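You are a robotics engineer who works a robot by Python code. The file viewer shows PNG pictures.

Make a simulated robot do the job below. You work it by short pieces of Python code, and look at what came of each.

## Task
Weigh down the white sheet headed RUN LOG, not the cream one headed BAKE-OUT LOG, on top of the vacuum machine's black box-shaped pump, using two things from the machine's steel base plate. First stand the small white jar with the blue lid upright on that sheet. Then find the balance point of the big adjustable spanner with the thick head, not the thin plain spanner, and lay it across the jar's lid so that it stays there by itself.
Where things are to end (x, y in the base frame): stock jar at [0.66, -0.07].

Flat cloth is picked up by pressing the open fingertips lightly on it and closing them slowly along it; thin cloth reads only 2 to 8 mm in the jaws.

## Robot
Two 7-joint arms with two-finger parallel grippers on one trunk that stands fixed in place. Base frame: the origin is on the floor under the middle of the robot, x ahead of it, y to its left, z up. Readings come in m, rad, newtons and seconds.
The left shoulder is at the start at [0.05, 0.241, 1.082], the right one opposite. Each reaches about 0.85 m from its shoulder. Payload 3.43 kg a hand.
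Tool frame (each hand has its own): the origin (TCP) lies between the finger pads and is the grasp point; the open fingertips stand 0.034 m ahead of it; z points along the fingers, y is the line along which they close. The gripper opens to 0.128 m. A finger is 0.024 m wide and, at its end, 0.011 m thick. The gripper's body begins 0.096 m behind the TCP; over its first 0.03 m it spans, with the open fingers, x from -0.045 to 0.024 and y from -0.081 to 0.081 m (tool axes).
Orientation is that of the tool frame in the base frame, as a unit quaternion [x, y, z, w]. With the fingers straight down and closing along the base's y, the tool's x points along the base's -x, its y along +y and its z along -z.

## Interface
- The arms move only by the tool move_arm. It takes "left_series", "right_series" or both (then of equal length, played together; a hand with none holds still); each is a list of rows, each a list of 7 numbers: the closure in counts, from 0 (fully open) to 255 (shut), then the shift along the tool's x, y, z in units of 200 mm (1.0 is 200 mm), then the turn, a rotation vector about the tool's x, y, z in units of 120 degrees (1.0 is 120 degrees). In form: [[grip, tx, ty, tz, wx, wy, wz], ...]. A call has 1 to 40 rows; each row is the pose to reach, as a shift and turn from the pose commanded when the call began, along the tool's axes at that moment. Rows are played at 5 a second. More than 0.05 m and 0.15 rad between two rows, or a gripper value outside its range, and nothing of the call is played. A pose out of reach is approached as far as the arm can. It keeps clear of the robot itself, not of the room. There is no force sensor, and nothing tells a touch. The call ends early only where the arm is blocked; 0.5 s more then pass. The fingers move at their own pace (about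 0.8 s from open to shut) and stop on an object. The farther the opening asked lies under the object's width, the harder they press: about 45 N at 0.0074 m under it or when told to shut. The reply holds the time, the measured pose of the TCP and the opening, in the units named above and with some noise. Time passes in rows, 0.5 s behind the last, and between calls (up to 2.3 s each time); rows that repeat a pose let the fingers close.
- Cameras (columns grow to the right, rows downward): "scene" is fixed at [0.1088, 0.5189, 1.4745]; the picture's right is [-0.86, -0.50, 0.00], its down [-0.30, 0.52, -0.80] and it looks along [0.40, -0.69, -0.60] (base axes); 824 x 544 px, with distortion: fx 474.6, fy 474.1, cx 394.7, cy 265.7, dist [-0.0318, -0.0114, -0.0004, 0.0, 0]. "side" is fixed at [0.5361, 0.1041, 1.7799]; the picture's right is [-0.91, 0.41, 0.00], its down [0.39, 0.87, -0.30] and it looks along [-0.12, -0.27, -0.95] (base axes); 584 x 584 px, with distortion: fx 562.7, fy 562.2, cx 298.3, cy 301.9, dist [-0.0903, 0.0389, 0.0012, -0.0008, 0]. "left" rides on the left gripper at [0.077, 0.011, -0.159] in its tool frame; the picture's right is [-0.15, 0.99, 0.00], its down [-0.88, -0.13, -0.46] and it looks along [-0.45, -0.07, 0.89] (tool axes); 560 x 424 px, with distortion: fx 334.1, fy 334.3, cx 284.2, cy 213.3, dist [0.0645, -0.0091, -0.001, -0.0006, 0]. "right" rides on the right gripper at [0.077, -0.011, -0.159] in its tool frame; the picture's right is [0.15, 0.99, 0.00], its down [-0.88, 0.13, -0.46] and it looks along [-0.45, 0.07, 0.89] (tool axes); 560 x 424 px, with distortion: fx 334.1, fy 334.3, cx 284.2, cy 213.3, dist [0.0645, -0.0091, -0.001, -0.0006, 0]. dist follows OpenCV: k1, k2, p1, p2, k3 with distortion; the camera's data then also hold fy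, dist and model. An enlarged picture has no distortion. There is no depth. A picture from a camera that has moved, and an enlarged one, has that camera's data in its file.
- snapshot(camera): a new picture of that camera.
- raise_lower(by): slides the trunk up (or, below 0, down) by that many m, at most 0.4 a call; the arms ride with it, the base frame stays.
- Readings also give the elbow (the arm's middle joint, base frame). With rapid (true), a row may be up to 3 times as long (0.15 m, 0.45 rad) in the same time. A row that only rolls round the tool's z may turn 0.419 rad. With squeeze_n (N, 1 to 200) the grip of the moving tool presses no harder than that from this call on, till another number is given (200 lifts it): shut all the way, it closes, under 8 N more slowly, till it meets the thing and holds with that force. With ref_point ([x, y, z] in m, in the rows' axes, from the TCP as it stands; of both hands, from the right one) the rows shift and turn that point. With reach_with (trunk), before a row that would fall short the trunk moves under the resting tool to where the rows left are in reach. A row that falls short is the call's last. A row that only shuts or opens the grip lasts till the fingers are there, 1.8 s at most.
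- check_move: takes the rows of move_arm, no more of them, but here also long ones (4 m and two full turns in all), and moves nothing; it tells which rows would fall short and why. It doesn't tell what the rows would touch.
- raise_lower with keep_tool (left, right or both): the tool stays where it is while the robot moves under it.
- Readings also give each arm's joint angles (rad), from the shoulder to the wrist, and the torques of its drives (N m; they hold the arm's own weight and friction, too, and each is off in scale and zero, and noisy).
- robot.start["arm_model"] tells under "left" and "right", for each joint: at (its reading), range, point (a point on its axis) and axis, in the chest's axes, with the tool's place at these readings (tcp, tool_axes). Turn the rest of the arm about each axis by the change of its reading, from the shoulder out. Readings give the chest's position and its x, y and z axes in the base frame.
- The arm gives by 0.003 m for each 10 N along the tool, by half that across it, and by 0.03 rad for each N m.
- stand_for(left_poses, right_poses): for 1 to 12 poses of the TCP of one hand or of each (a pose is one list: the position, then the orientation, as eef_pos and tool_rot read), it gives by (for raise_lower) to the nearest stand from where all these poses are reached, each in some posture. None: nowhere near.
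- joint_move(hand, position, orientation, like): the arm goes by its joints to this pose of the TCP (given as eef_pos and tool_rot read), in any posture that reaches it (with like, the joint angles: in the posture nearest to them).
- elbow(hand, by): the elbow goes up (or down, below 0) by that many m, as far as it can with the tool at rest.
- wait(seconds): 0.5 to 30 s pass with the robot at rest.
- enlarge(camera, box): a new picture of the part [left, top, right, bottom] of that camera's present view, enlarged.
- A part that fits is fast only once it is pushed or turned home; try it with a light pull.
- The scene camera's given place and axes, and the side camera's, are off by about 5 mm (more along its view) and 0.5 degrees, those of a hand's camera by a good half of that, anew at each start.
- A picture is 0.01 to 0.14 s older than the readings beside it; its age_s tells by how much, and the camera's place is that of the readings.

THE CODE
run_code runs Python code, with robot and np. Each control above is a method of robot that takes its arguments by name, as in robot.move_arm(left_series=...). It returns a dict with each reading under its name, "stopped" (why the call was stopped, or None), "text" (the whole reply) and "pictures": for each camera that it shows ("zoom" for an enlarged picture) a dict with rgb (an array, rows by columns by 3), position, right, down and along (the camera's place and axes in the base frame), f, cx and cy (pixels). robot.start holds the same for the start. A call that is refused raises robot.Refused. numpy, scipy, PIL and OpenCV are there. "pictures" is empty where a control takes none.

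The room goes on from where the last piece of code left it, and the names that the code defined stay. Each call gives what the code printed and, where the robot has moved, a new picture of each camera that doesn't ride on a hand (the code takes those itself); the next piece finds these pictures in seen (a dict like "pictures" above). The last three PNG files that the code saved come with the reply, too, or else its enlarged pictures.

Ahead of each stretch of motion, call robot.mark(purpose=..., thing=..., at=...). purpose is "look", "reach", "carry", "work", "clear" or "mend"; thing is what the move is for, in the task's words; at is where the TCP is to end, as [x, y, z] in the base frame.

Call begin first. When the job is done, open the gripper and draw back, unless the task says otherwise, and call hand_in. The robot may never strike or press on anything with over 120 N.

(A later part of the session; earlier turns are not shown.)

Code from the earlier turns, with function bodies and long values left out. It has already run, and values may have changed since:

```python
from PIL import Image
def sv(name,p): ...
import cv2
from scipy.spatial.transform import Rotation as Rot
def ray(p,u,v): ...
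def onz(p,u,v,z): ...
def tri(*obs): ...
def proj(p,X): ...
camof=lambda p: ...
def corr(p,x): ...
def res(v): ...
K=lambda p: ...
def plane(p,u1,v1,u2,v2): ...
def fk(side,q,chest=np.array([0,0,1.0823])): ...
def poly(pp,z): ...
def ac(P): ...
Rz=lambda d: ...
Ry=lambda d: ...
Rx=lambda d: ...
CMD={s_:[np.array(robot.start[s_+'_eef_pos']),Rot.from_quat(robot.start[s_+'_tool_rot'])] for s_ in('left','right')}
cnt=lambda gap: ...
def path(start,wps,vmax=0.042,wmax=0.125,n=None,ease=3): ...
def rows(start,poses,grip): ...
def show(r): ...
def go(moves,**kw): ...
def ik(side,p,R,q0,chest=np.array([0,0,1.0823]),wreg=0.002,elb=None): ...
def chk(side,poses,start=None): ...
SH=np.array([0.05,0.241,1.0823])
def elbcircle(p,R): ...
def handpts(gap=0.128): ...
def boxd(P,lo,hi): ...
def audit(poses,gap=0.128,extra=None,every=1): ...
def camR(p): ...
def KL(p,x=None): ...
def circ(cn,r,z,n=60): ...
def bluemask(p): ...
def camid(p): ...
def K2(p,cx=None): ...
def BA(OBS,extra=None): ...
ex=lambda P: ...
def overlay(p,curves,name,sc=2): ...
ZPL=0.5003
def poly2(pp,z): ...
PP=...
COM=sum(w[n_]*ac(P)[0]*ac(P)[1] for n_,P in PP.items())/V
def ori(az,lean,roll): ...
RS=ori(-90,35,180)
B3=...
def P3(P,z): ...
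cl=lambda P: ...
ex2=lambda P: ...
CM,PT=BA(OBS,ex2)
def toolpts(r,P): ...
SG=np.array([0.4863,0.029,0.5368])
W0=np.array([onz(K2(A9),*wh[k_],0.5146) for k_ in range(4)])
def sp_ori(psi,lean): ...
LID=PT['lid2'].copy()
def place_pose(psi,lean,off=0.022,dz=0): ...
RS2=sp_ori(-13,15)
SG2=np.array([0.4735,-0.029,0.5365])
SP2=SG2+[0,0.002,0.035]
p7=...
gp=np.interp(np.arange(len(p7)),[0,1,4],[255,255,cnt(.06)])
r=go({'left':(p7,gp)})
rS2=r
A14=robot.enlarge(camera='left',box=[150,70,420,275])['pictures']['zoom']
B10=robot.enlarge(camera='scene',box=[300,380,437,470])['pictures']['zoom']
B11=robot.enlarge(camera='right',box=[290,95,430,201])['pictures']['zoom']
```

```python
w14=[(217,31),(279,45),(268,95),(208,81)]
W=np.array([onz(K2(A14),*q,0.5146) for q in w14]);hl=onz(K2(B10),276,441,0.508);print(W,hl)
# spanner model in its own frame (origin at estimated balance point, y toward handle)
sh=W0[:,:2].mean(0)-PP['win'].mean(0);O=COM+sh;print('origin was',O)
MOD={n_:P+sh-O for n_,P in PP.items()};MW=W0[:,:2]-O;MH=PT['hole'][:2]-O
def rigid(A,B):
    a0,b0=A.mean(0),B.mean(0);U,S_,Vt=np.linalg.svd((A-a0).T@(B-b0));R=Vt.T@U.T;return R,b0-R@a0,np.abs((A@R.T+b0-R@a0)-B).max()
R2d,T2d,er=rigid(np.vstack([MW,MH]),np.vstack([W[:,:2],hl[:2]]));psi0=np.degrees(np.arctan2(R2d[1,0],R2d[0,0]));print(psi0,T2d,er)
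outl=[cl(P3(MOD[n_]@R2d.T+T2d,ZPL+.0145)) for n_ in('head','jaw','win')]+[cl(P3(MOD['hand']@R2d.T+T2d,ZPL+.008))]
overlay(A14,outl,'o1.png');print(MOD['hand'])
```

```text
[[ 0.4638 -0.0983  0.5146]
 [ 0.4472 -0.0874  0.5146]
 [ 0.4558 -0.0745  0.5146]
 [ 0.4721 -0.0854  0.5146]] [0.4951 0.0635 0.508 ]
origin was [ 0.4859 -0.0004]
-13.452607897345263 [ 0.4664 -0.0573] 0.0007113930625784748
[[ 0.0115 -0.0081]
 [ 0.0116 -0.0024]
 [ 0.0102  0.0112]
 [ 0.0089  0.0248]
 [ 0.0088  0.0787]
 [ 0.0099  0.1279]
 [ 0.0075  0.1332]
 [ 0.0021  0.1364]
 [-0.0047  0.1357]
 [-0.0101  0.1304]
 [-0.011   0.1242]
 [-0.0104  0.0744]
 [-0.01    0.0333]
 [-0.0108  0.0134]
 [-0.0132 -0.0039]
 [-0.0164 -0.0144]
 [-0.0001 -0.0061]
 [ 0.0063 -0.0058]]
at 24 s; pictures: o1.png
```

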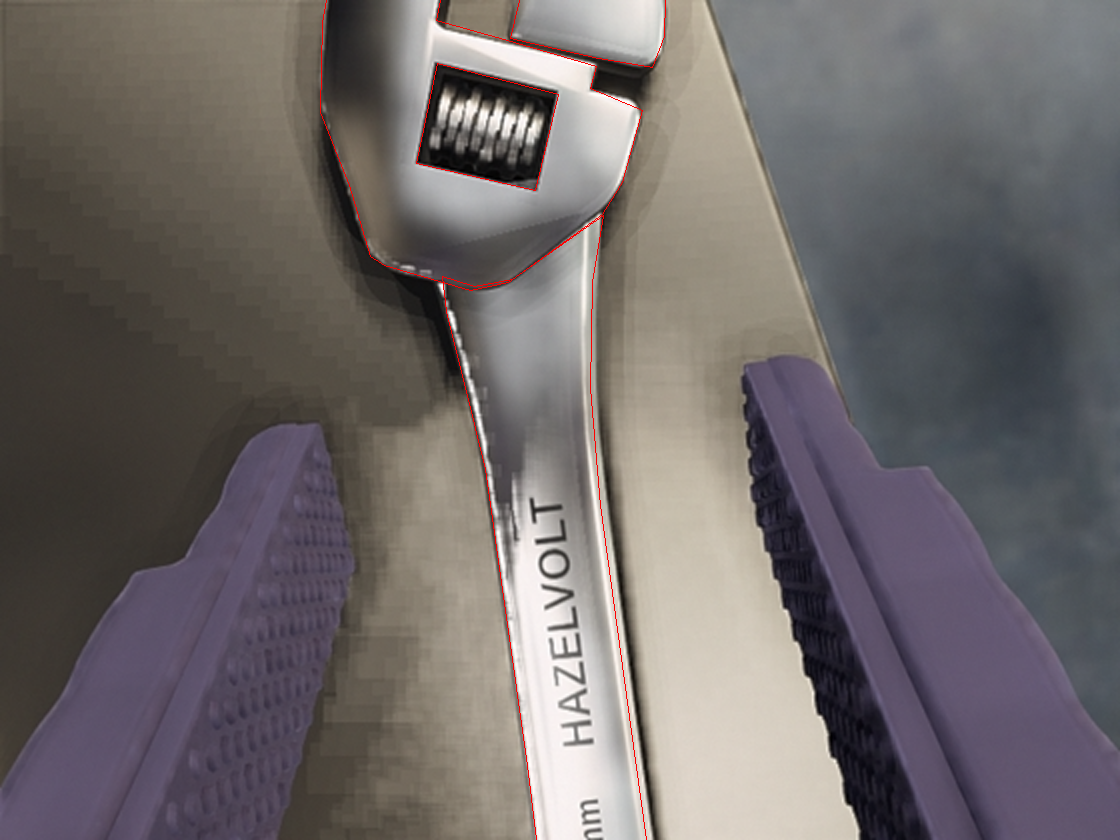

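```python
RS2=sp_ori(psi0,15);SG2=np.r_[R2d@[-0.0007,0.0348]+T2d+[0.0010,-0.0005],0.5352];print(SG2)
p8=path(CMD['left'],[(SG2,RS2)],vmax=0.014,ease=2);print(len(p8))
robot.mark(purpose='mend',thing='big adjustable spanner',at=list(map(float,SG2)))
r=go({'left':(p8,cnt(.06))});rS3=r
def force(r,r0):
    P_,R_,pts,axs=fk('left',r['left_joint angles']);J=np.array([np.cross(ax,P_+R_@[0,0,.034]-pt) for ax,pt in zip(axs,pts)])
    return -np.linalg.lstsq(J,np.array(r['left_joint torques'])-np.array(r0['left_joint torques']),rcond=None)[0]
print(force(rS3,rS2))
A15=robot.enlarge(camera='left',box=[150,70,420,275])['pictures']['zoom'];overlay(A15,outl,'o1.png')
B12=robot.enlarge(camera='right',box=[310,105,404,176])['pictures']['zoom'];sv('B12.png',B12)
```

```text
[ 0.4748 -0.0238  0.5352]
5
left [ 0.4736 -0.0226  0.537 ] err [-0.0012  0.0012  0.0018] [-0.0022  0.0022  0.    ] gap 0.0596 elbow [0.2586, 0.2104, 0.8567] 
   q [0.71, -0.052, -0.96, 0.778, -2.33, 1.21, -1.199] tau [10.63, -2.95, 1.82, 4.87, 0.31, -0.59, 0.12]
right [ 0.3734 -0.2348  1.2312] err [ 0.0015 -0.0002 -0.0008] [ 0.    -0.002  0.   ] gap 0.1281 elbow [0.1638, -0.3977, 1.3252] 
   q [-0.394, 2.559, 1.061, 1.347, 2.442, -2.005, 0.707] tau [8.34, 2.66, 4.27, -2.44, 0.01, 0.04, 0.01]
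t 25.4 stopped None chest [-0.0006, -0.0005, 1.0827]
[-0.5492  1.6351  3.1245]
at 25 s; pictures: scene, side, o1.png, B12.png
```

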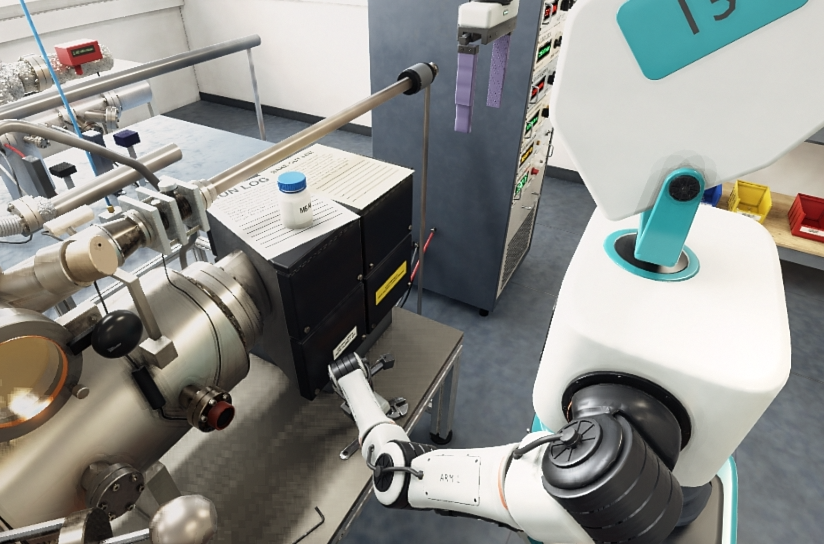

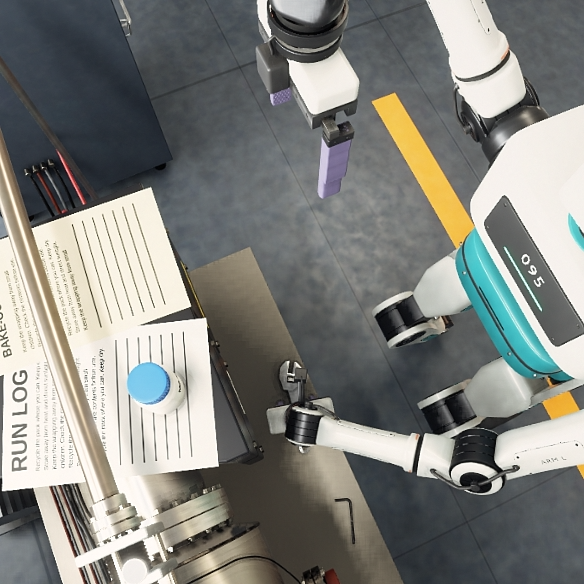

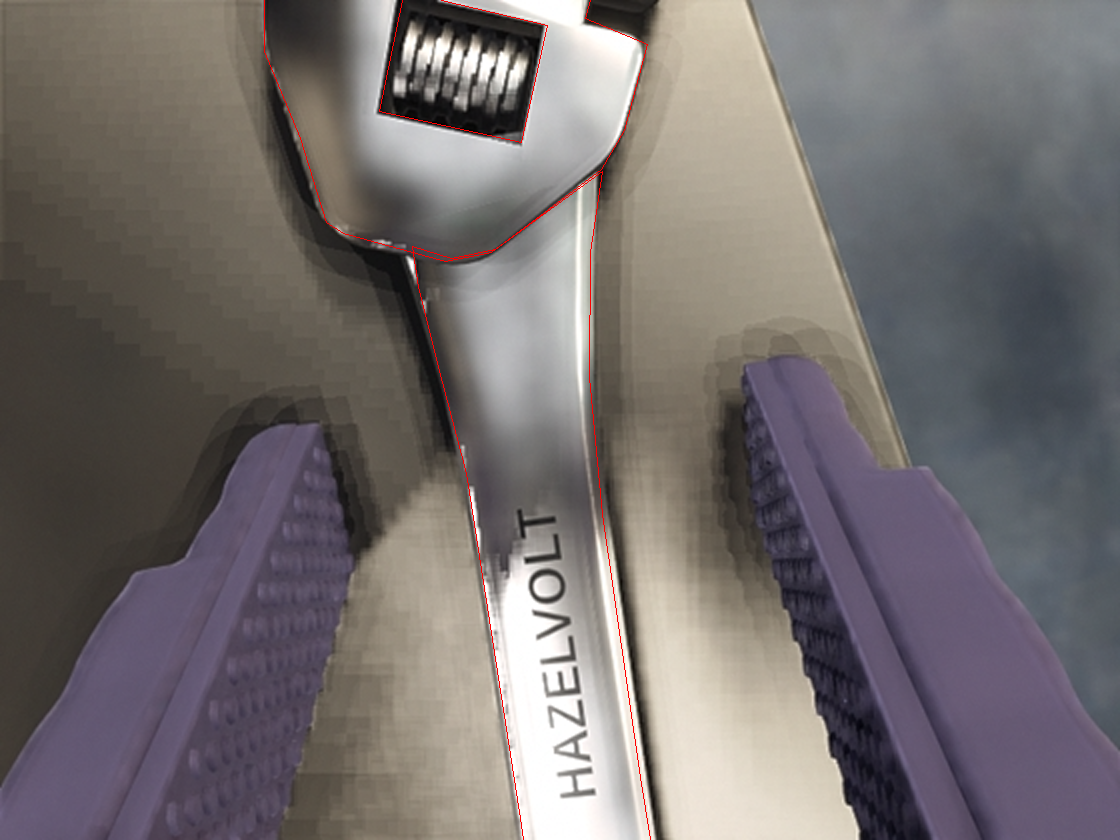

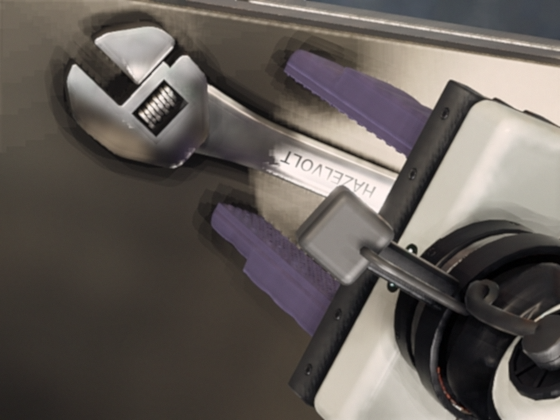

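```python
robot.mark(purpose='mend',thing='big adjustable spanner',at=list(map(float,SG2)))
r=go({'left':([tuple(CMD['left'])],255)},squeeze_n=7);rS4=r
print(force(r,rS2))
A16=robot.enlarge(camera='left',box=[150,70,420,275])['pictures']['zoom'];overlay(A16,outl,'o1.png')
```

```text
left [ 0.4736 -0.0221  0.5371] err [-0.0012  0.0017  0.0019] [-0.0022  0.0019 -0.0028] gap 0.0219 elbow [0.2586, 0.2104, 0.8567] 
   q [0.712, -0.051, -0.962, 0.778, -2.328, 1.21, -1.203] tau [10.67, -2.21, 1.94, 4.2, 0.17, -0.33, 0.03]
right [ 0.3732 -0.2347  1.2312] err [ 0.0013 -0.0001 -0.0008] [ 0.    -0.002  0.   ] gap 0.1281 elbow [0.1638, -0.3977, 1.3252] 
   q [-0.394, 2.559, 1.061, 1.347, 2.442, -2.005, 0.707] tau [8.55, 2.76, 4.17, -2.16, 0.05, 0.04, -0.02]
t 28.6 stopped None chest [-0.0008, -0.0005, 1.0827]
[-0.4455  0.3915  3.0035]
at 29 s; pictures: scene, side, o1.png
```

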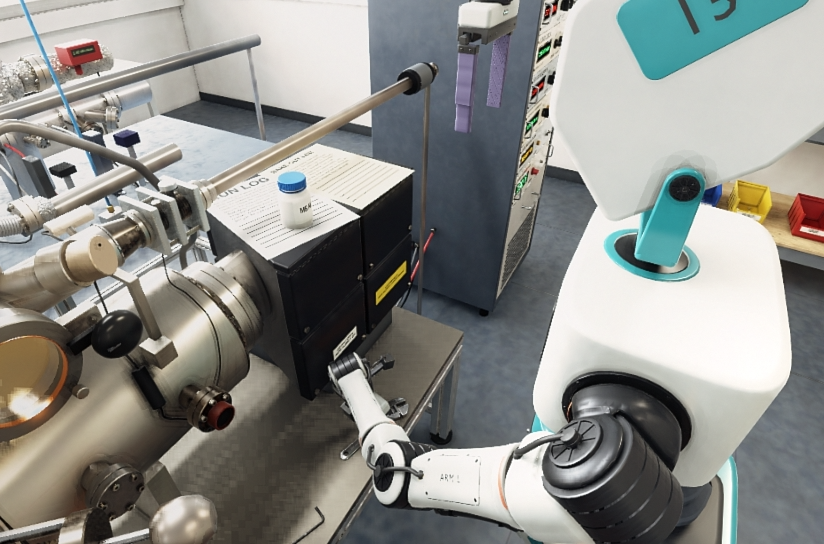

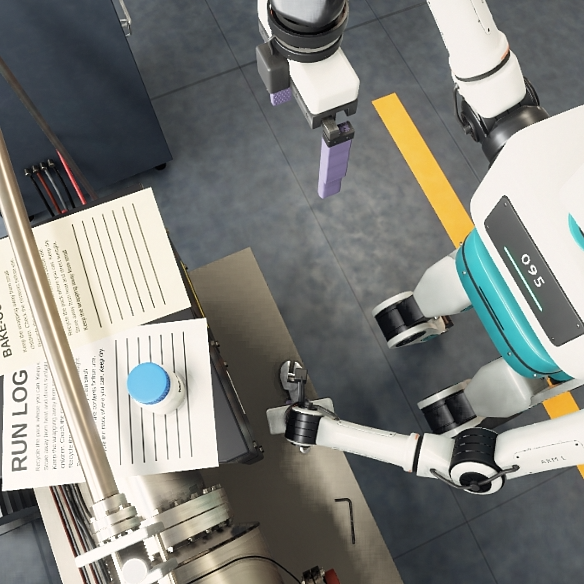

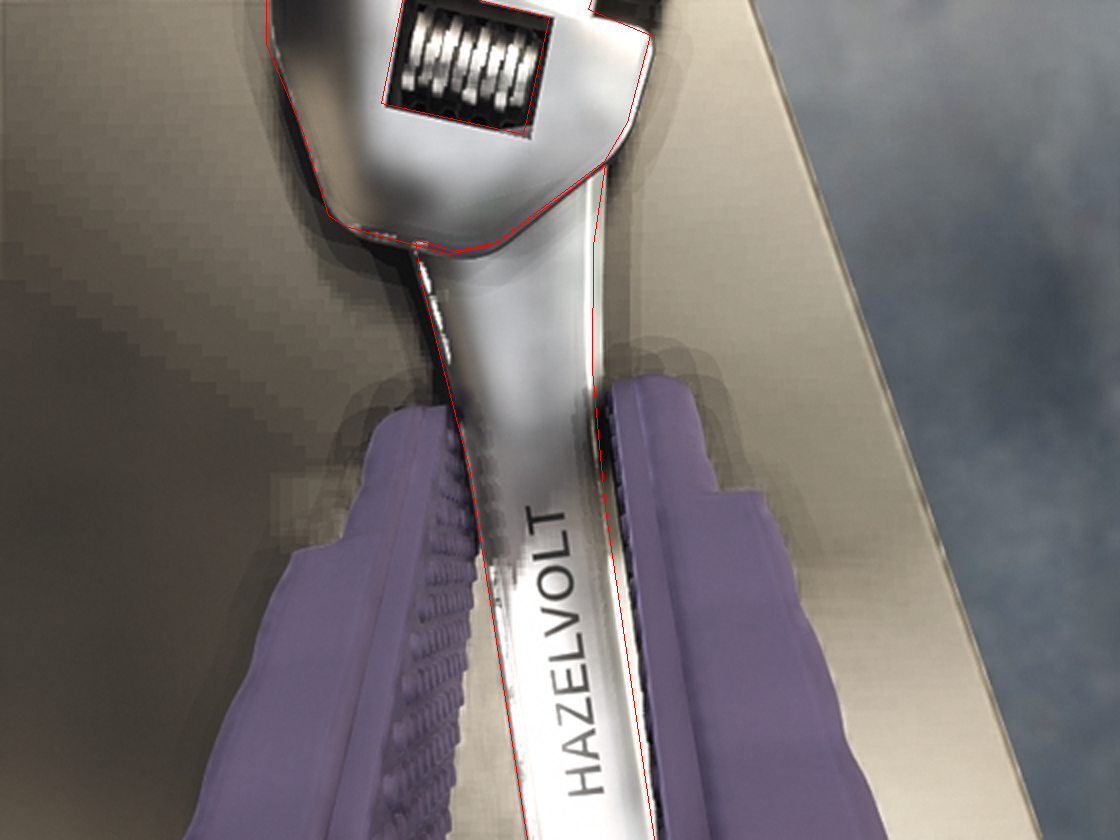

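```python
p0=CMD['left'][0].copy()
robot.mark(purpose='carry',thing='big adjustable spanner',at=list(map(float,p0+[0,0,.03])))
p9=[(p0,RS2)]+[(p0+[-0.002*k_/.03,0,k_],RS2) for k_ in(0.003,0.010,0.019,0.027,0.03)]
r=go({'left':(p9,255)},squeeze_n=22);rS5=r
print(force(r,rS2))
A17=robot.enlarge(camera='left',box=[150,70,420,275])['pictures']['zoom']
Image.fromarray(np.hstack([A16['rgb'][:,100:400],A17['rgb'][:,100:400]])).resize((1200,840),Image.BICUBIC).save('cmp.png')
B13=robot.enlarge(camera='scene',box=[300,380,437,470])['pictures']['zoom'];sv('B13.png',B13)
```

```text
left [ 0.471  -0.0215  0.5639] err [-0.0018  0.0023 -0.0013] [-0.001   0.0003 -0.0026] gap 0.0218 elbow [0.2603, 0.2254, 0.8539] 
   q [0.71, 0.002, -0.967, 0.935, -2.328, 1.297, -1.126] tau [13.5, -3.54, 3.15, 5.3, 0.58, -0.26, 0.02]
right [ 0.3736 -0.2348  1.2311] err [ 0.0017 -0.0002 -0.0009] [0. 0. 0.] gap 0.1281 elbow [0.1638, -0.3977, 1.3252] 
   q [-0.394, 2.559, 1.061, 1.346, 2.442, -2.005, 0.707] tau [8.61, 2.89, 4.31, -2.32, 0.04, 0.08, 0.02]
t 30.1 stopped None chest [-0.0005, -0.0005, 1.0827]
[-0.496   0.1238 -3.2439]
at 30 s; pictures: scene, side, cmp.png, B13.png
```

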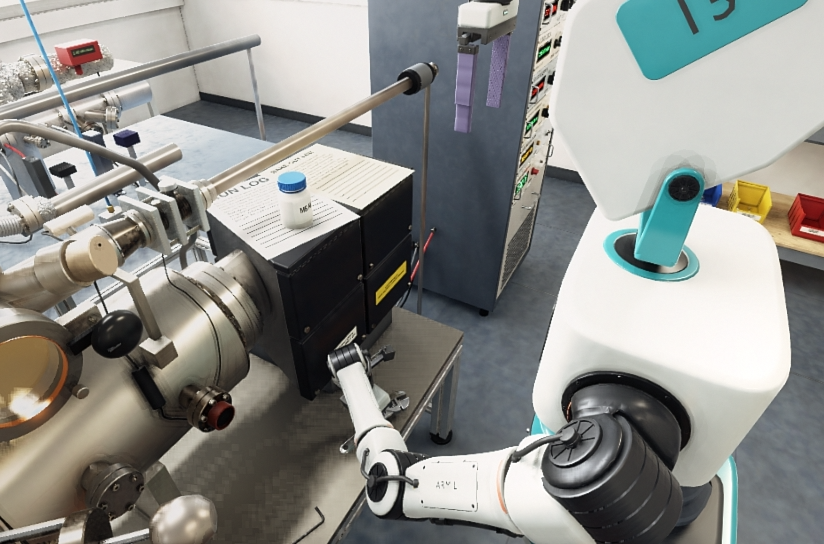

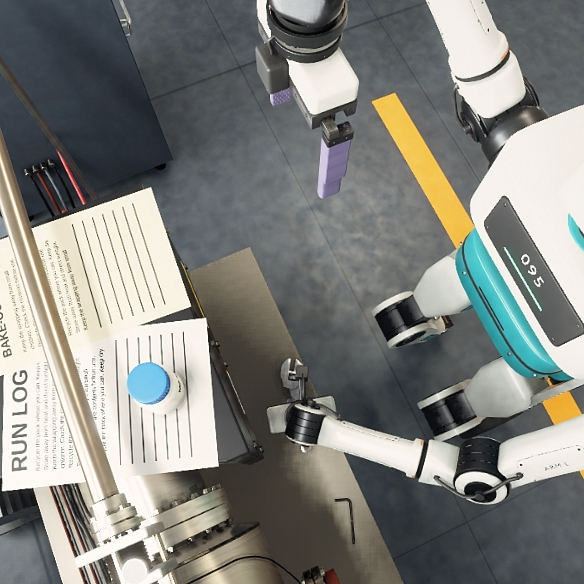

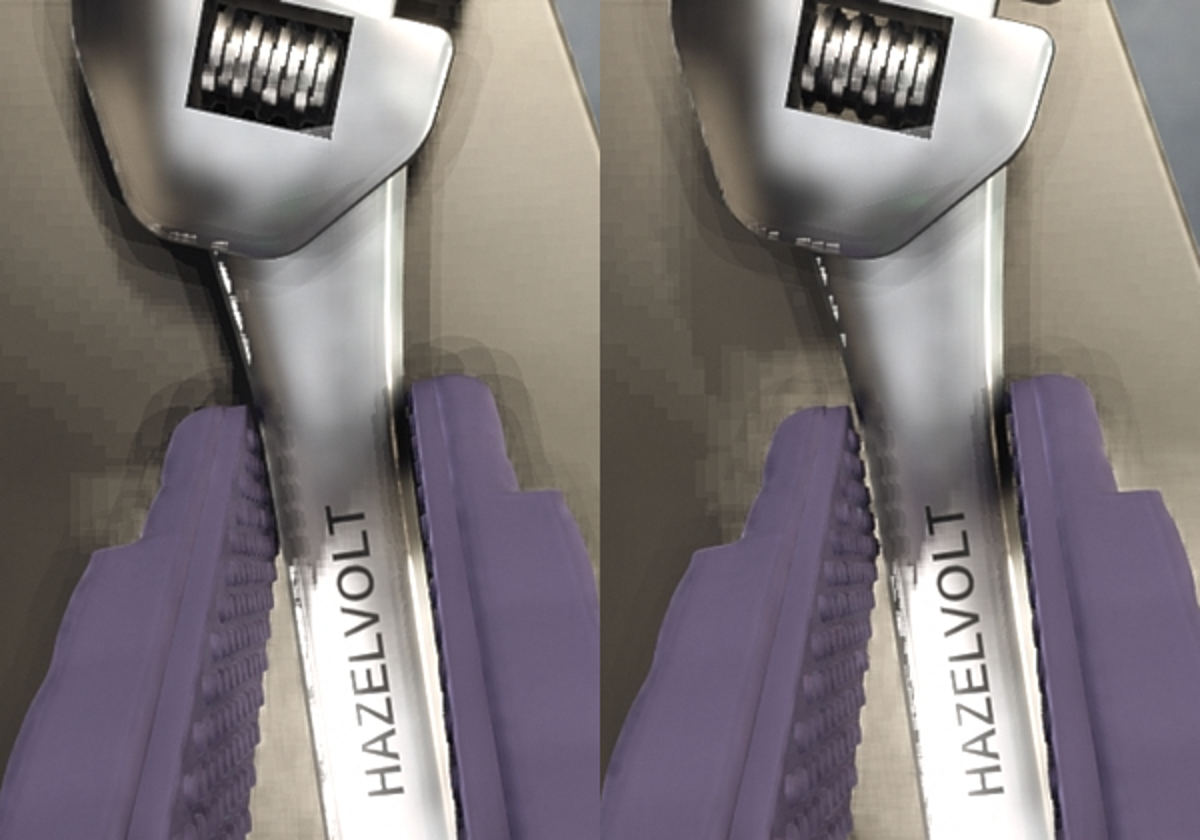

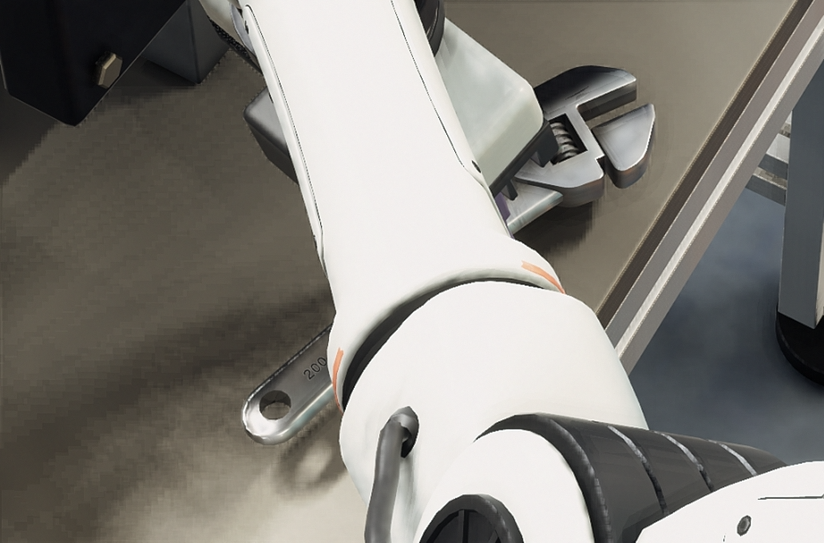

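```python
Rg=Rot.from_quat(rS4['left_tool_rot']);Pg=np.array(rS4['left_eef_pos'])
w16=[None,None,(265,68.5),(192.5,53)]
dW=np.mean([onz(K2(A16),*w16[k_],0.5146)[:2]-(R2d@MW[k_]+T2d) for k_ in(2,3)],0);print('shift at grip',dW)
def sp_tool(xy,z): return Rg.inv().apply(P3(np.atleast_2d(xy)@R2d.T+T2d+dW,z)-Pg)
ZU=0.5008
SPN=np.vstack([sp_tool(MOD[n_],z) for n_ in('head','jaw','hand') for z in(ZU,ZU+.0145)])
print('COM in tool',sp_tool([0,0],ZU+.007))
n1,k1=plane(K2(B3),-3,160,112,584);n1b,k1b=plane(K2(B3),0,88,169,584)
for nn,kk in((n1,k1),(n1b,k1b)): print('rod edge x',(kk-nn[1]*-0.1-nn[2]*1.094)/nn[0])
robot.mark(purpose='carry',thing='big adjustable spanner',at=[0.637,-0.047,1.123])
r=robot.raise_lower(by=0.145);print(r['text'])
dz=r['chest position'][2]-rS5['chest position'][2];print(dz)
for s_ in CMD: CMD[s_][0]=CMD[s_][0]+[0,0,dz]
SH=np.array([0.05,0.241,r['chest position'][2]]);show(r)
```

```text
shift at grip [-0.0004  0.0005]
COM in tool [[ 0.0267 -0.0008  0.0376]]
rod edge x 0.750215382156283
rod edge x 0.7360509418799094
t: 32.4
left_eef_pos: [0.4732, -0.0231, 0.7085]
left_tool_rot: [-0.613, 0.779, -0.081, -0.103]
left_finger_gap: 0.0218
left_joint angles: [0.702, -0.005, -0.944, 0.934, -2.347, 1.304, -1.136]
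left_joint torques: [13.25, -3.11, 3.06, 5.96, 0.58, -0.2, 0.11]
left_elbow: [0.2584, 0.223, 0.9984]
right_eef_pos: [0.372, -0.235, 1.3741]
right_tool_rot: [0.0, 1.0, 0.0, 0.0]
right_finger_gap: 0.1281
right_joint angles: [-0.394, 2.557, 1.063, 1.347, 2.442, -2.004, 0.709]
right_joint torques: [8.48, 3.28, 4.34, -2.32, 0.12, -0.01, -0.06]
right_elbow: [0.16, -0.3985, 1.4722]
trunk travel left (down, up): [-0.398, 0.003]
chest position: [0.0005, 0.0003, 1.227]
chest axes: [[1.0, 0.0, -0.0005], [0.0, 1.0, 0.0], [0.0005, 0.0, 1.0]]
0.1443000000000001
left [ 0.4732 -0.0231  0.7085] err [ 0.0004  0.0007 -0.001 ] [-0.001   0.0003 -0.0026] gap 0.0218 elbow [0.2584, 0.223, 0.9984] 
   q [0.702, -0.005, -0.944, 0.934, -2.347, 1.304, -1.136] tau [13.25, -3.11, 3.06, 5.96, 0.58, -0.2, 0.11]
right [ 0.372  -0.235   1.3741] err [ 0.0001 -0.0004 -0.0022] [0. 0. 0.] gap 0.1281 elbow [0.16, -0.3985, 1.4722] 
   q [-0.394, 2.557, 1.063, 1.347, 2.442, -2.004, 0.709] tau [8.48, 3.28, 4.34, -2.32, 0.12, -0.01, -0.06]
t 32.4 stopped None chest [0.0005, 0.0003, 1.227]
at 32 s; pictures: scene, side
```

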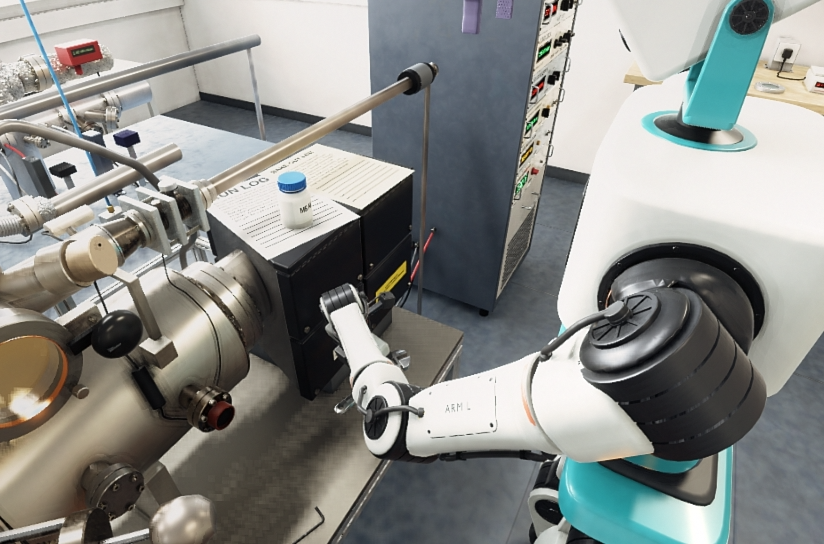

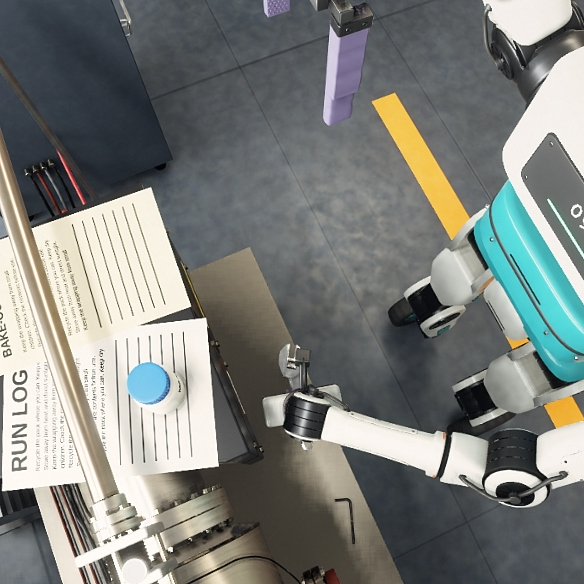

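```python
ZL=1.089
def lay(psi,lean,bp=0.003):
    R_=sp_ori(psi,lean);c_=R_.apply(sp_tool([0,bp],ZU+.005)[0]);s_=R_.apply(sp_tool([0,-0.007],ZU)[0])
    return np.array([LID[0]-c_[0],LID[1]-c_[1],ZL-s_[2]]),R_
PL,RL=lay(45,18.5);print(PL,(PL+RL.apply(SPN)).max(0),(PL+RL.apply(SPN)).min(0))
print('fingertip corners',PL+RL.apply([[-.012,.011,.034],[.012,.011,.034]]))
wp=[(np.array([0.455,-0.035,0.86]),sp_ori(0,16)),(np.array([0.452,-0.045,1.02]),sp_ori(17,17)),(np.array([0.485,-0.04,1.13]),sp_ori(32,18)),(np.array([0.56,-0.042,1.158]),sp_ori(42,18.5)),(PL+[-0.012,0,0.028],RL),(PL+[0,0,0.016],RL)]
p10=path(CMD['left'],wp,vmax=0.036,wmax=0.09,ease=4);print(len(p10))
audit(p10,gap=0.022,extra=SPN)
def jard(p,R):
    P=p+R.apply(np.vstack([SPN,handpts(.022)]));return np.hypot(np.maximum(0,np.linalg.norm(P[:,:2]-LID[:2],axis=1)-.03),np.maximum(0,P[:,2]-ZL)).min()
print([round(jard(*q),3) for q in p10]);chk('left',p10+[(PL,RL)])
```

```text
[ 0.6346 -0.0454  1.1228] [0.7184 0.0282 1.1073] [ 0.5617 -0.1307  1.0806]
fingertip corners [[ 0.6264 -0.0528  1.0867]
 [ 0.6424 -0.0689  1.0943]]
20
0 [ 0.471 -0.024  0.717] D 0.558 elb-knob 0.195 pump 0.007 sheetcorner 0.092 rod 0.235 rhand 0.278 minz 0.681
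1 [ 0.469 -0.026  0.734] D 0.546 elb-knob 0.184 pump 0.011 sheetcorner 0.089 rod 0.230 rhand 0.263 minz 0.697
2 [ 0.465 -0.028  0.759] D 0.530 elb-knob 0.172 pump 0.018 sheetcorner 0.090 rod 0.224 rhand 0.241 minz 0.722
3 [ 0.46  -0.03   0.792] D 0.510 elb-knob 0.159 pump 0.026 sheetcorner 0.074 rod 0.219 rhand 0.212 minz 0.755
4 [ 0.457 -0.033  0.827] D 0.492 elb-knob 0.151 pump 0.034 sheetcorner 0.068 rod 0.214 rhand 0.184 minz 0.790
5 [ 0.455 -0.035  0.862] D 0.477 elb-knob 0.146 pump 0.040 sheetcorner 0.063 rod 0.205 rhand 0.151 minz 0.824
6 [ 0.454 -0.038  0.897] D 0.464 elb-knob 0.145 pump 0.042 sheetcorner 0.059 rod 0.201 rhand 0.118 minz 0.859
7 [ 0.453 -0.041  0.932] D 0.454 elb-knob 0.147 pump 0.055 sheetcorner 0.071 rod 0.202 rhand 0.088 minz 0.893
8 [ 0.452 -0.043  0.967] D 0.447 elb-knob 0.152 pump 0.077 sheetcorner 0.082 rod 0.202 rhand 0.064 minz 0.928
9 [ 0.452 -0.045  1.002] D 0.443 elb-knob 0.159 pump 0.078 sheetcorner 0.066 rod 0.204 rhand 0.055 minz 0.962
10 [ 0.453 -0.045  1.037] D 0.441 elb-knob 0.167 pump 0.072 sheetcorner 0.059 rod 0.207 rhand 0.046 minz 0.997
11 [ 0.46  -0.043  1.075] D 0.446 elb-knob 0.179 pump 0.075 sheetcorner 0.065 rod 0.210 rhand 0.053 minz 1.035
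12 [ 0.473 -0.041  1.11 ] D 0.458 elb-knob 0.191 pump 0.092 sheetcorner 0.086 rod 0.196 rhand 0.066 minz 1.069
13 [ 0.488 -0.04   1.133] D 0.474 elb-knob 0.203 pump 0.108 sheetcorner 0.105 rod 0.175 rhand 0.072 minz 1.092
14 [ 0.519 -0.041  1.149] D 0.501 elb-knob 0.220 pump 0.121 sheetcorner 0.120 rod 0.139 rhand 0.073 minz 1.108
15 [ 0.556 -0.042  1.158] D 0.533 elb-knob 0.242 pump 0.127 sheetcorner 0.128 rod 0.098 rhand 0.093 minz 1.116
16 [ 0.591 -0.044  1.156] D 0.562 elb-knob 0.267 pump 0.123 sheetcorner 0.126 rod 0.061 rhand 0.117 minz 1.114
17 [ 0.616 -0.045  1.152] D 0.583 elb-knob 0.289 pump 0.117 sheetcorner 0.122 rod 0.035 rhand 0.133 minz 1.110
18 [ 0.629 -0.045  1.146] D 0.593 elb-knob 0.302 pump 0.109 sheetcorner 0.116 rod 0.020 rhand 0.141 minz 1.103
19 [ 0.635 -0.045  1.139] D 0.596 elb-knob 0.307 pump 0.102 sheetcorner 0.110 rod 0.015 rhand 0.145 minz 1.097
[np.float64(0.082), np.float64(0.085), np.float64(0.088), np.float64(0.093), np.float64(0.096), np.float64(0.099), np.float64(0.101), np.float64(0.104), np.float64(0.107), np.float64(0.11), np.float64(0.122), np.float64(0.118), np.float64(0.1), np.float64(0.079), np.float64(0.052), np.float64(0.037), np.float64(0.033), np.float64(0.028), np.float64(0.021), np.float64(0.014)]
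    every row is in reach
at 32 s; pictures: scene, side
```

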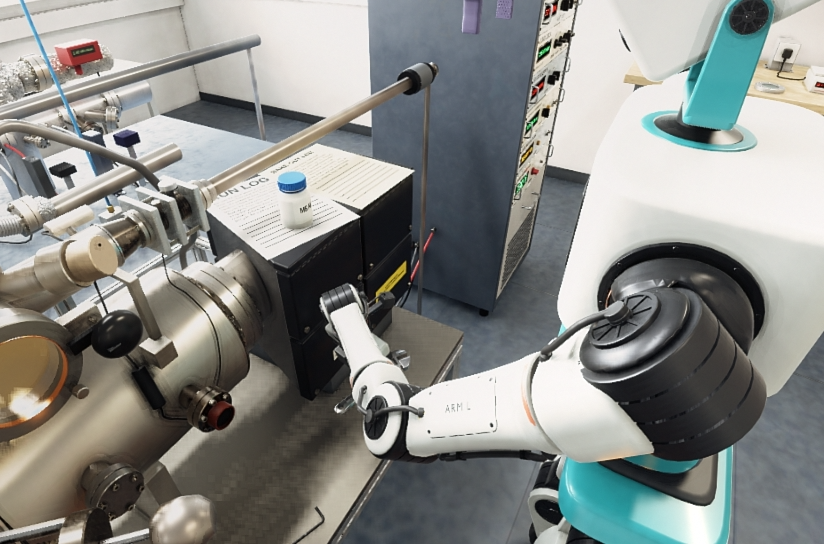

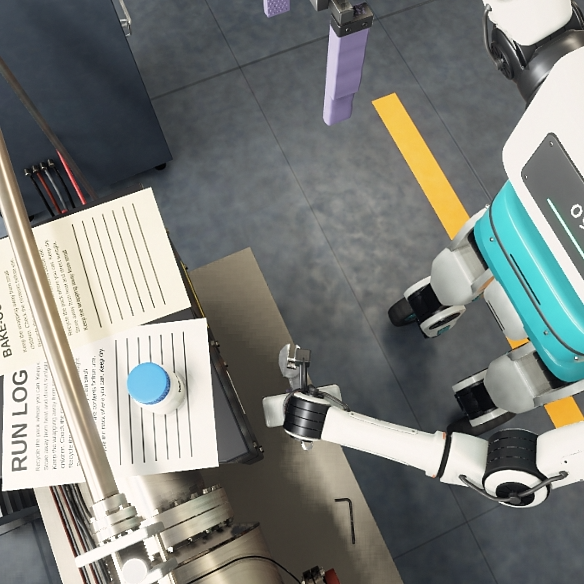

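```python
def winpx(p):
    ref=cv2.cvtColor(A17['rgb'],cv2.COLOR_RGB2GRAY).astype(np.float32);im=cv2.cvtColor(p['rgb'],cv2.COLOR_RGB2GRAY).astype(np.float32)
    out=[]
    for (x0,y0,x1,y1) in((185,12,285,80),(250,245,300,405)):
        m_=cv2.matchTemplate(im[max(0,y0-12):y1+12,x0-12:x1+12],ref[y0:y1,x0:x1],cv2.TM_CCOEFF_NORMED);_,v,_,l_=cv2.minMaxLoc(m_);out.append((l_[0]-12,l_[1]-min(12,y0),round(v,2)))
    return out
A18=robot.enlarge(camera='left',box=[150,70,420,275])['pictures']['zoom'];sh_=winpx(A18);print(sh_)
if max(abs(sh_[0][0]),abs(sh_[0][1]))<=3:
    robot.mark(purpose='carry',thing='big adjustable spanner',at=list(map(float,PL)))
    r=go({'left':(p10,255)});rL0=r
    A19=robot.enlarge(camera='left',box=[150,70,420,275])['pictures']['zoom'];print(winpx(A19))
    overlay(A19,[circ(LID,.0255,ZL),circ(LID,.001,ZL)],'o1.png')
    B14=robot.enlarge(camera='scene',box=[227,135,364,225])['pictures']['zoom'];sv('B14.png',B14)
    B15=robot.enlarge(camera='side',box=[60,300,260,500])['pictures']['zoom'];sv('B15.png',B15)
```

```text
[(0, 0, 0.88), (0, 0, 0.96)]
left [ 0.6325 -0.0453  1.1388] err [-0.0021  0.0001  0.    ] [ 0.0022 -0.0044 -0.0042] gap 0.0218 elbow [0.3533, 0.1827, 1.2708] 
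   q [1.688, -0.129, -1.148, 0.616, -1.827, 1.574, -0.063] tau [16.92, 1.4, 3.71, 2.26, 0.0, -0.79, 0.1]
right [ 0.3739 -0.2354  1.3757] err [ 0.002  -0.0008 -0.0006] [0. 0. 0.] gap 0.1281 elbow [0.1609, -0.3929, 1.4703] 
   q [-0.393, 2.562, 1.058, 1.342, 2.445, -2.005, 0.703] tau [8.24, 2.68, 4.15, -2.43, 0.08, 0.08, 0.02]
t 36.8 stopped None chest [0.0003, 0.0002, 1.2269]
[(0, -1, 0.72), (0, 0, 0.62)]
at 37 s; pictures: scene, side, o1.png, B14.png, B15.png
```

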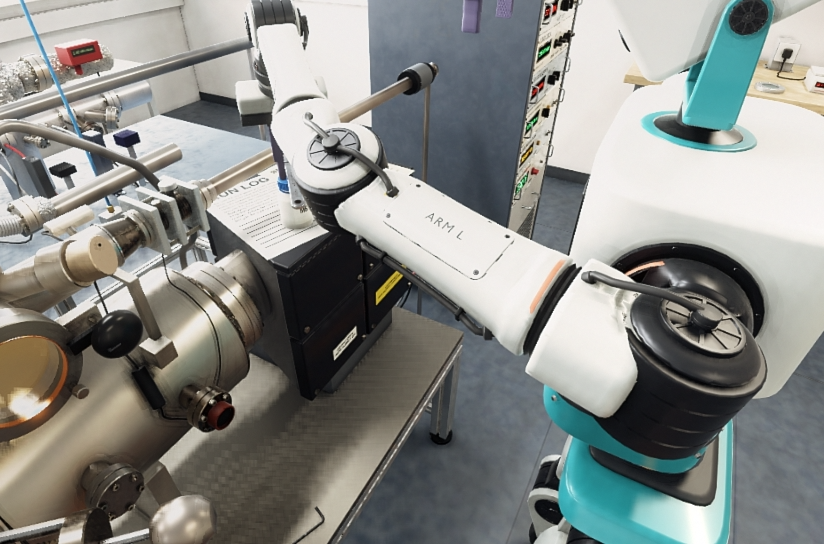

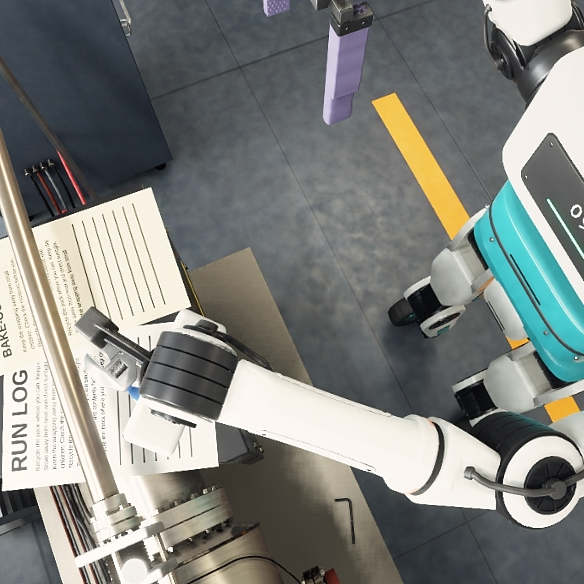

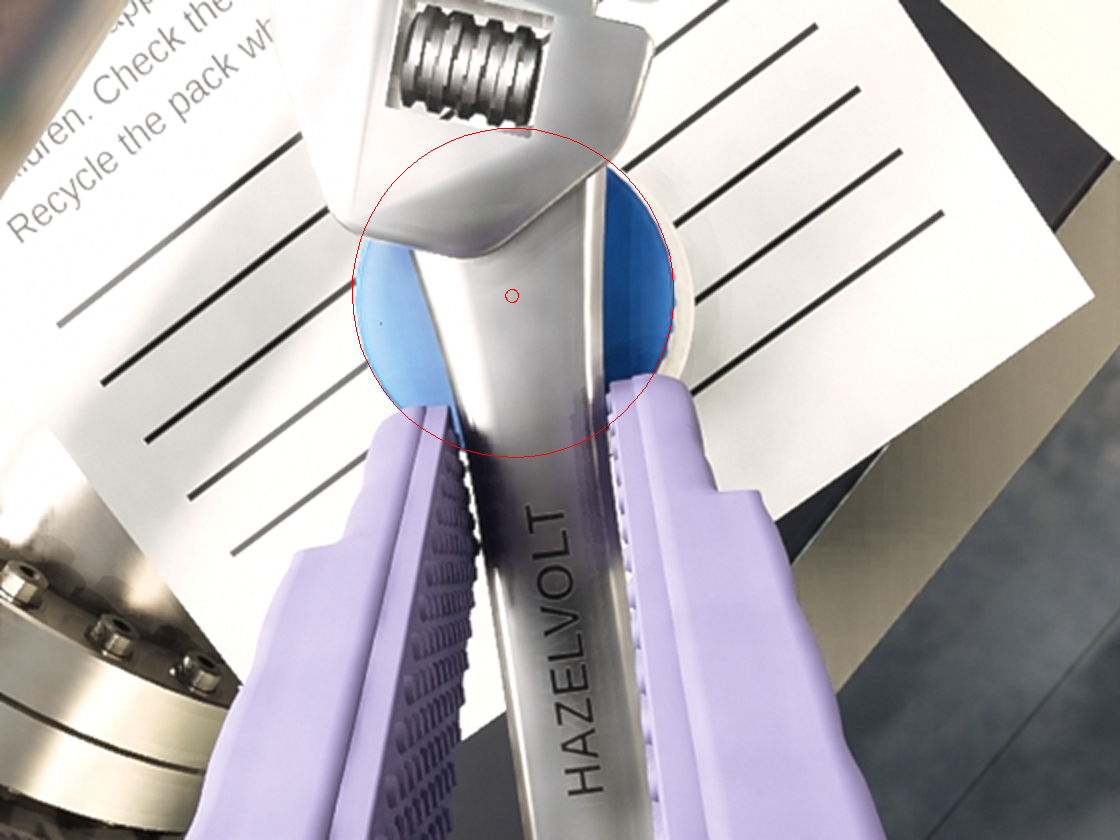

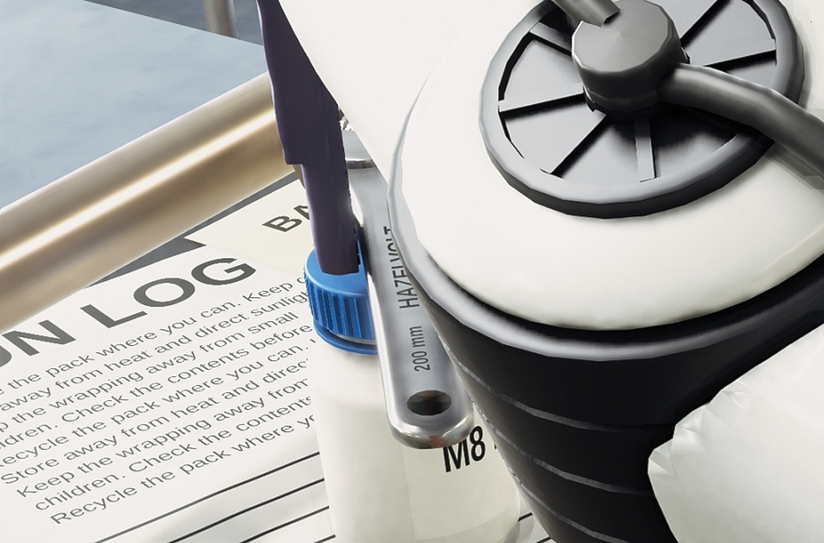

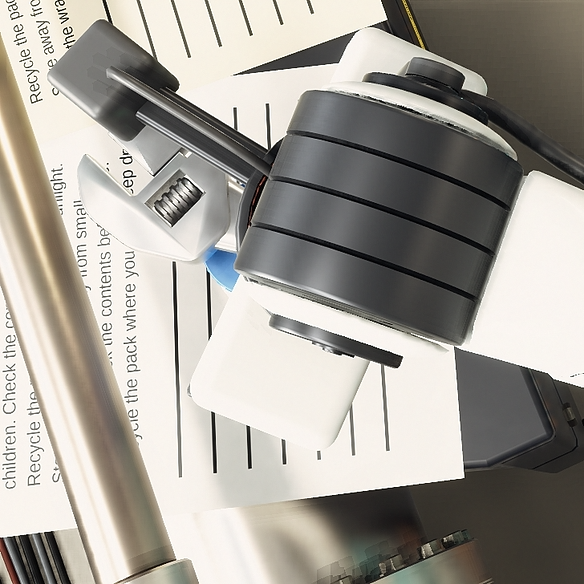

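```python
PT_=PL+[0.0018,0,-0.0008]
p11=[(PT_+[-0.001,0,0.011],RL),(PT_+[0,0,0.006],RL),(PT_+[0,0,0.0025],RL),(PT_+[0,0,0.0007],RL),(PT_,RL)]
robot.mark(purpose='carry',thing='big adjustable spanner',at=list(map(float,PT_)))
r=go({'left':(p11,255)});rL1=r;print(force(rL1,rL0))
A20=robot.enlarge(camera='left',box=[150,70,420,275])['pictures']['zoom'];print(winpx(A20))
Rm=Rot.from_quat(r['left_tool_rot']);Pm=np.array(r['left_eef_pos']);print('balance point',Pm+Rm.apply(sp_tool([0,0],ZU+.005)),'head edge underside',Pm+Rm.apply(sp_tool([0,-.007],ZU)),LID)
overlay(A20,[circ(LID,.0255,ZL),circ(LID,.001,ZL)],'o1.png')
B16=robot.enlarge(camera='scene',box=[227,135,364,225])['pictures']['zoom'];sv('B16.png',B16)
```

```text
left [ 0.6348 -0.0458  1.1218] err [-0.0016 -0.0004 -0.0002] [ 0.0022 -0.0044 -0.0042] gap 0.0218 elbow [0.3547, 0.1866, 1.2623] 
   q [1.658, -0.124, -1.159, 0.63, -1.836, 1.55, -0.059] tau [16.95, 1.07, 3.74, 2.24, 0.05, -0.71, 0.08]
right [ 0.3738 -0.2353  1.3757] err [ 0.0019 -0.0007 -0.0006] [0. 0. 0.] gap 0.1281 elbow [0.1609, -0.3929, 1.4703] 
   q [-0.393, 2.562, 1.058, 1.342, 2.445, -2.005, 0.703] tau [8.42, 3.0, 4.26, -2.36, 0.02, 0.06, -0.01]
t 37.9 stopped None chest [0.0002, 0.0003, 1.2269]
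[ 0.3909  0.1927 -0.0587]
[(0, 0, 0.72), (0, 0, 0.62)]
balance point [[ 0.6617 -0.0717  1.0927]] head edge underside [[ 0.6669 -0.0768  1.0881]] [ 0.6594 -0.0691  1.0885]
at 38 s; pictures: scene, side, o1.png, B16.png
```

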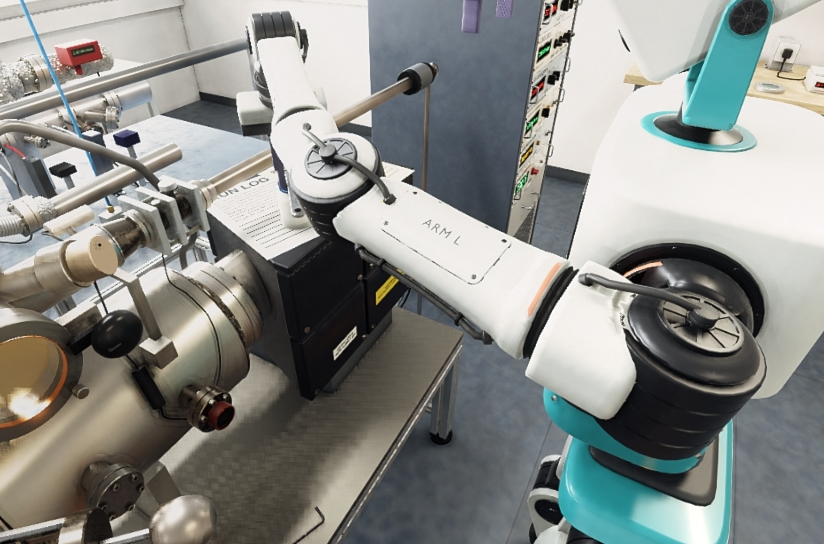

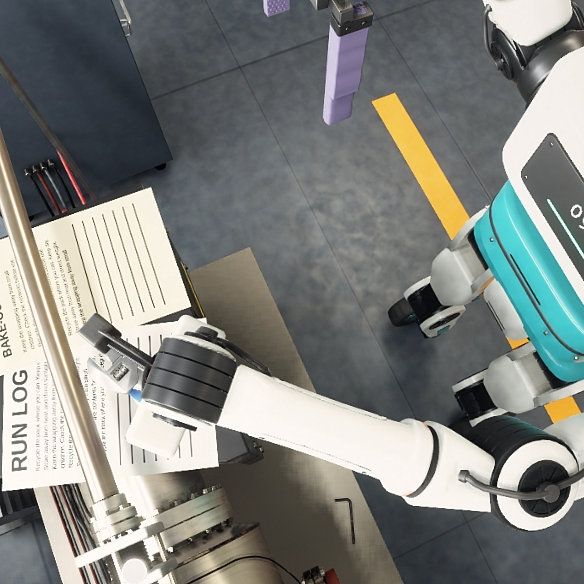

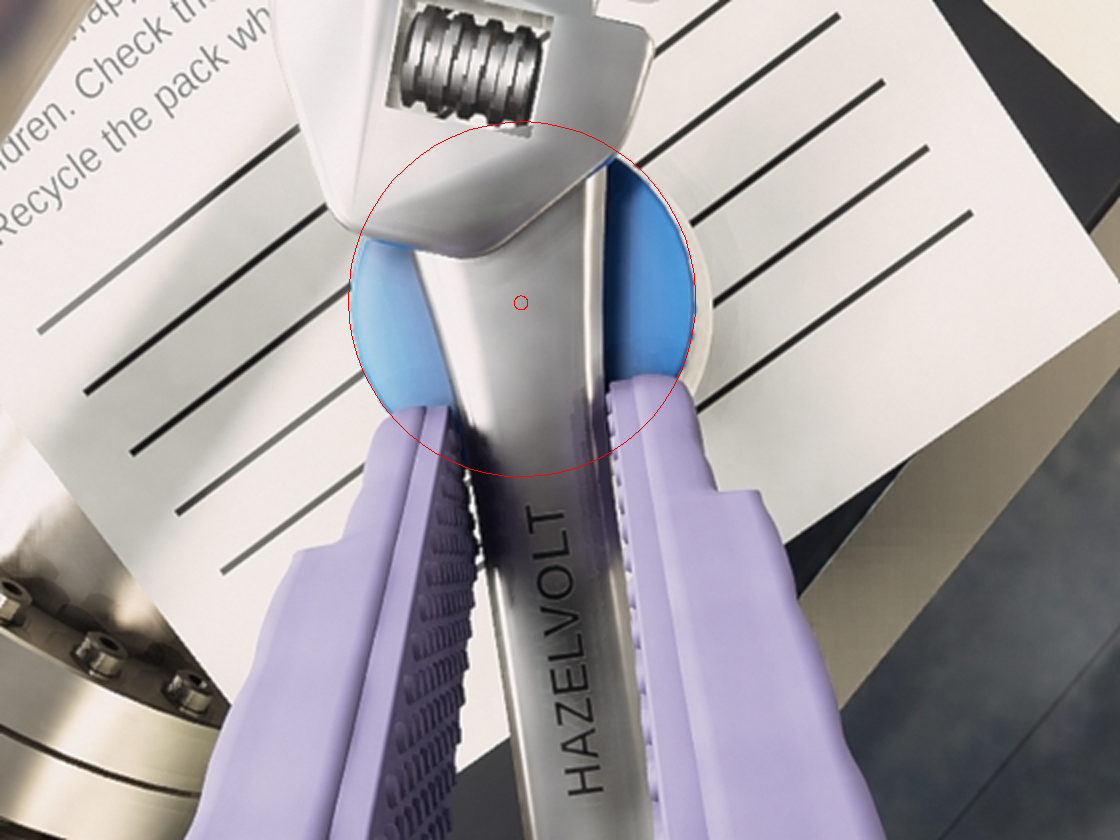

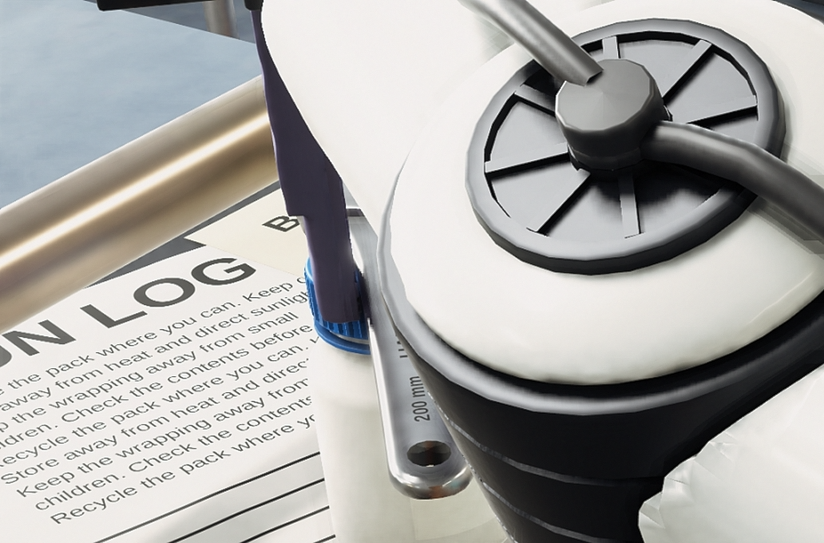

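```python
p12=[(PT_+[-0.0002,0.0003,-0.0012],RL),(PT_+[-0.0003,0.0005,-0.0022],RL)]
robot.mark(purpose='carry',thing='big adjustable spanner',at=list(map(float,p12[-1][0])))
r=go({'left':(p12,255)});rL2=r;print(force(rL2,rL0))
A21=robot.enlarge(camera='left',box=[150,70,420,275])['pictures']['zoom'];print(winpx(A21))
Image.fromarray(np.hstack([A20['rgb'][:,100:400],A21['rgb'][:,100:400]])).resize((1200,840),Image.BICUBIC).save('cmp.png')
```

```text
left [ 0.6342 -0.0432  1.1211] err [-0.0019  0.0017  0.0013] [-0.0002 -0.0102 -0.0046] gap 0.0217 elbow [0.3537, 0.1904, 1.26] 
   q [1.651, -0.11, -1.159, 0.651, -1.836, 1.548, -0.052] tau [13.64, 0.6, 2.38, 1.54, 0.0, -0.08, 0.07]
right [ 0.3736 -0.2349  1.3777] err [ 0.0017 -0.0003  0.0014] [ 0.    -0.002  0.   ] gap 0.1281 elbow [0.161, -0.397, 1.4698] 
   q [-0.393, 2.562, 1.058, 1.342, 2.445, -2.005, 0.705] tau [8.45, 2.85, 4.29, -2.03, 0.0, 0.04, 0.0]
t 39.0 stopped None chest [-0.0004, -0.0006, 1.2274]
[0.7948 0.2665 5.5906]
[(-1, -1, 0.72), (-1, -1, 0.61)]
at 39 s; pictures: scene, side, cmp.png
```

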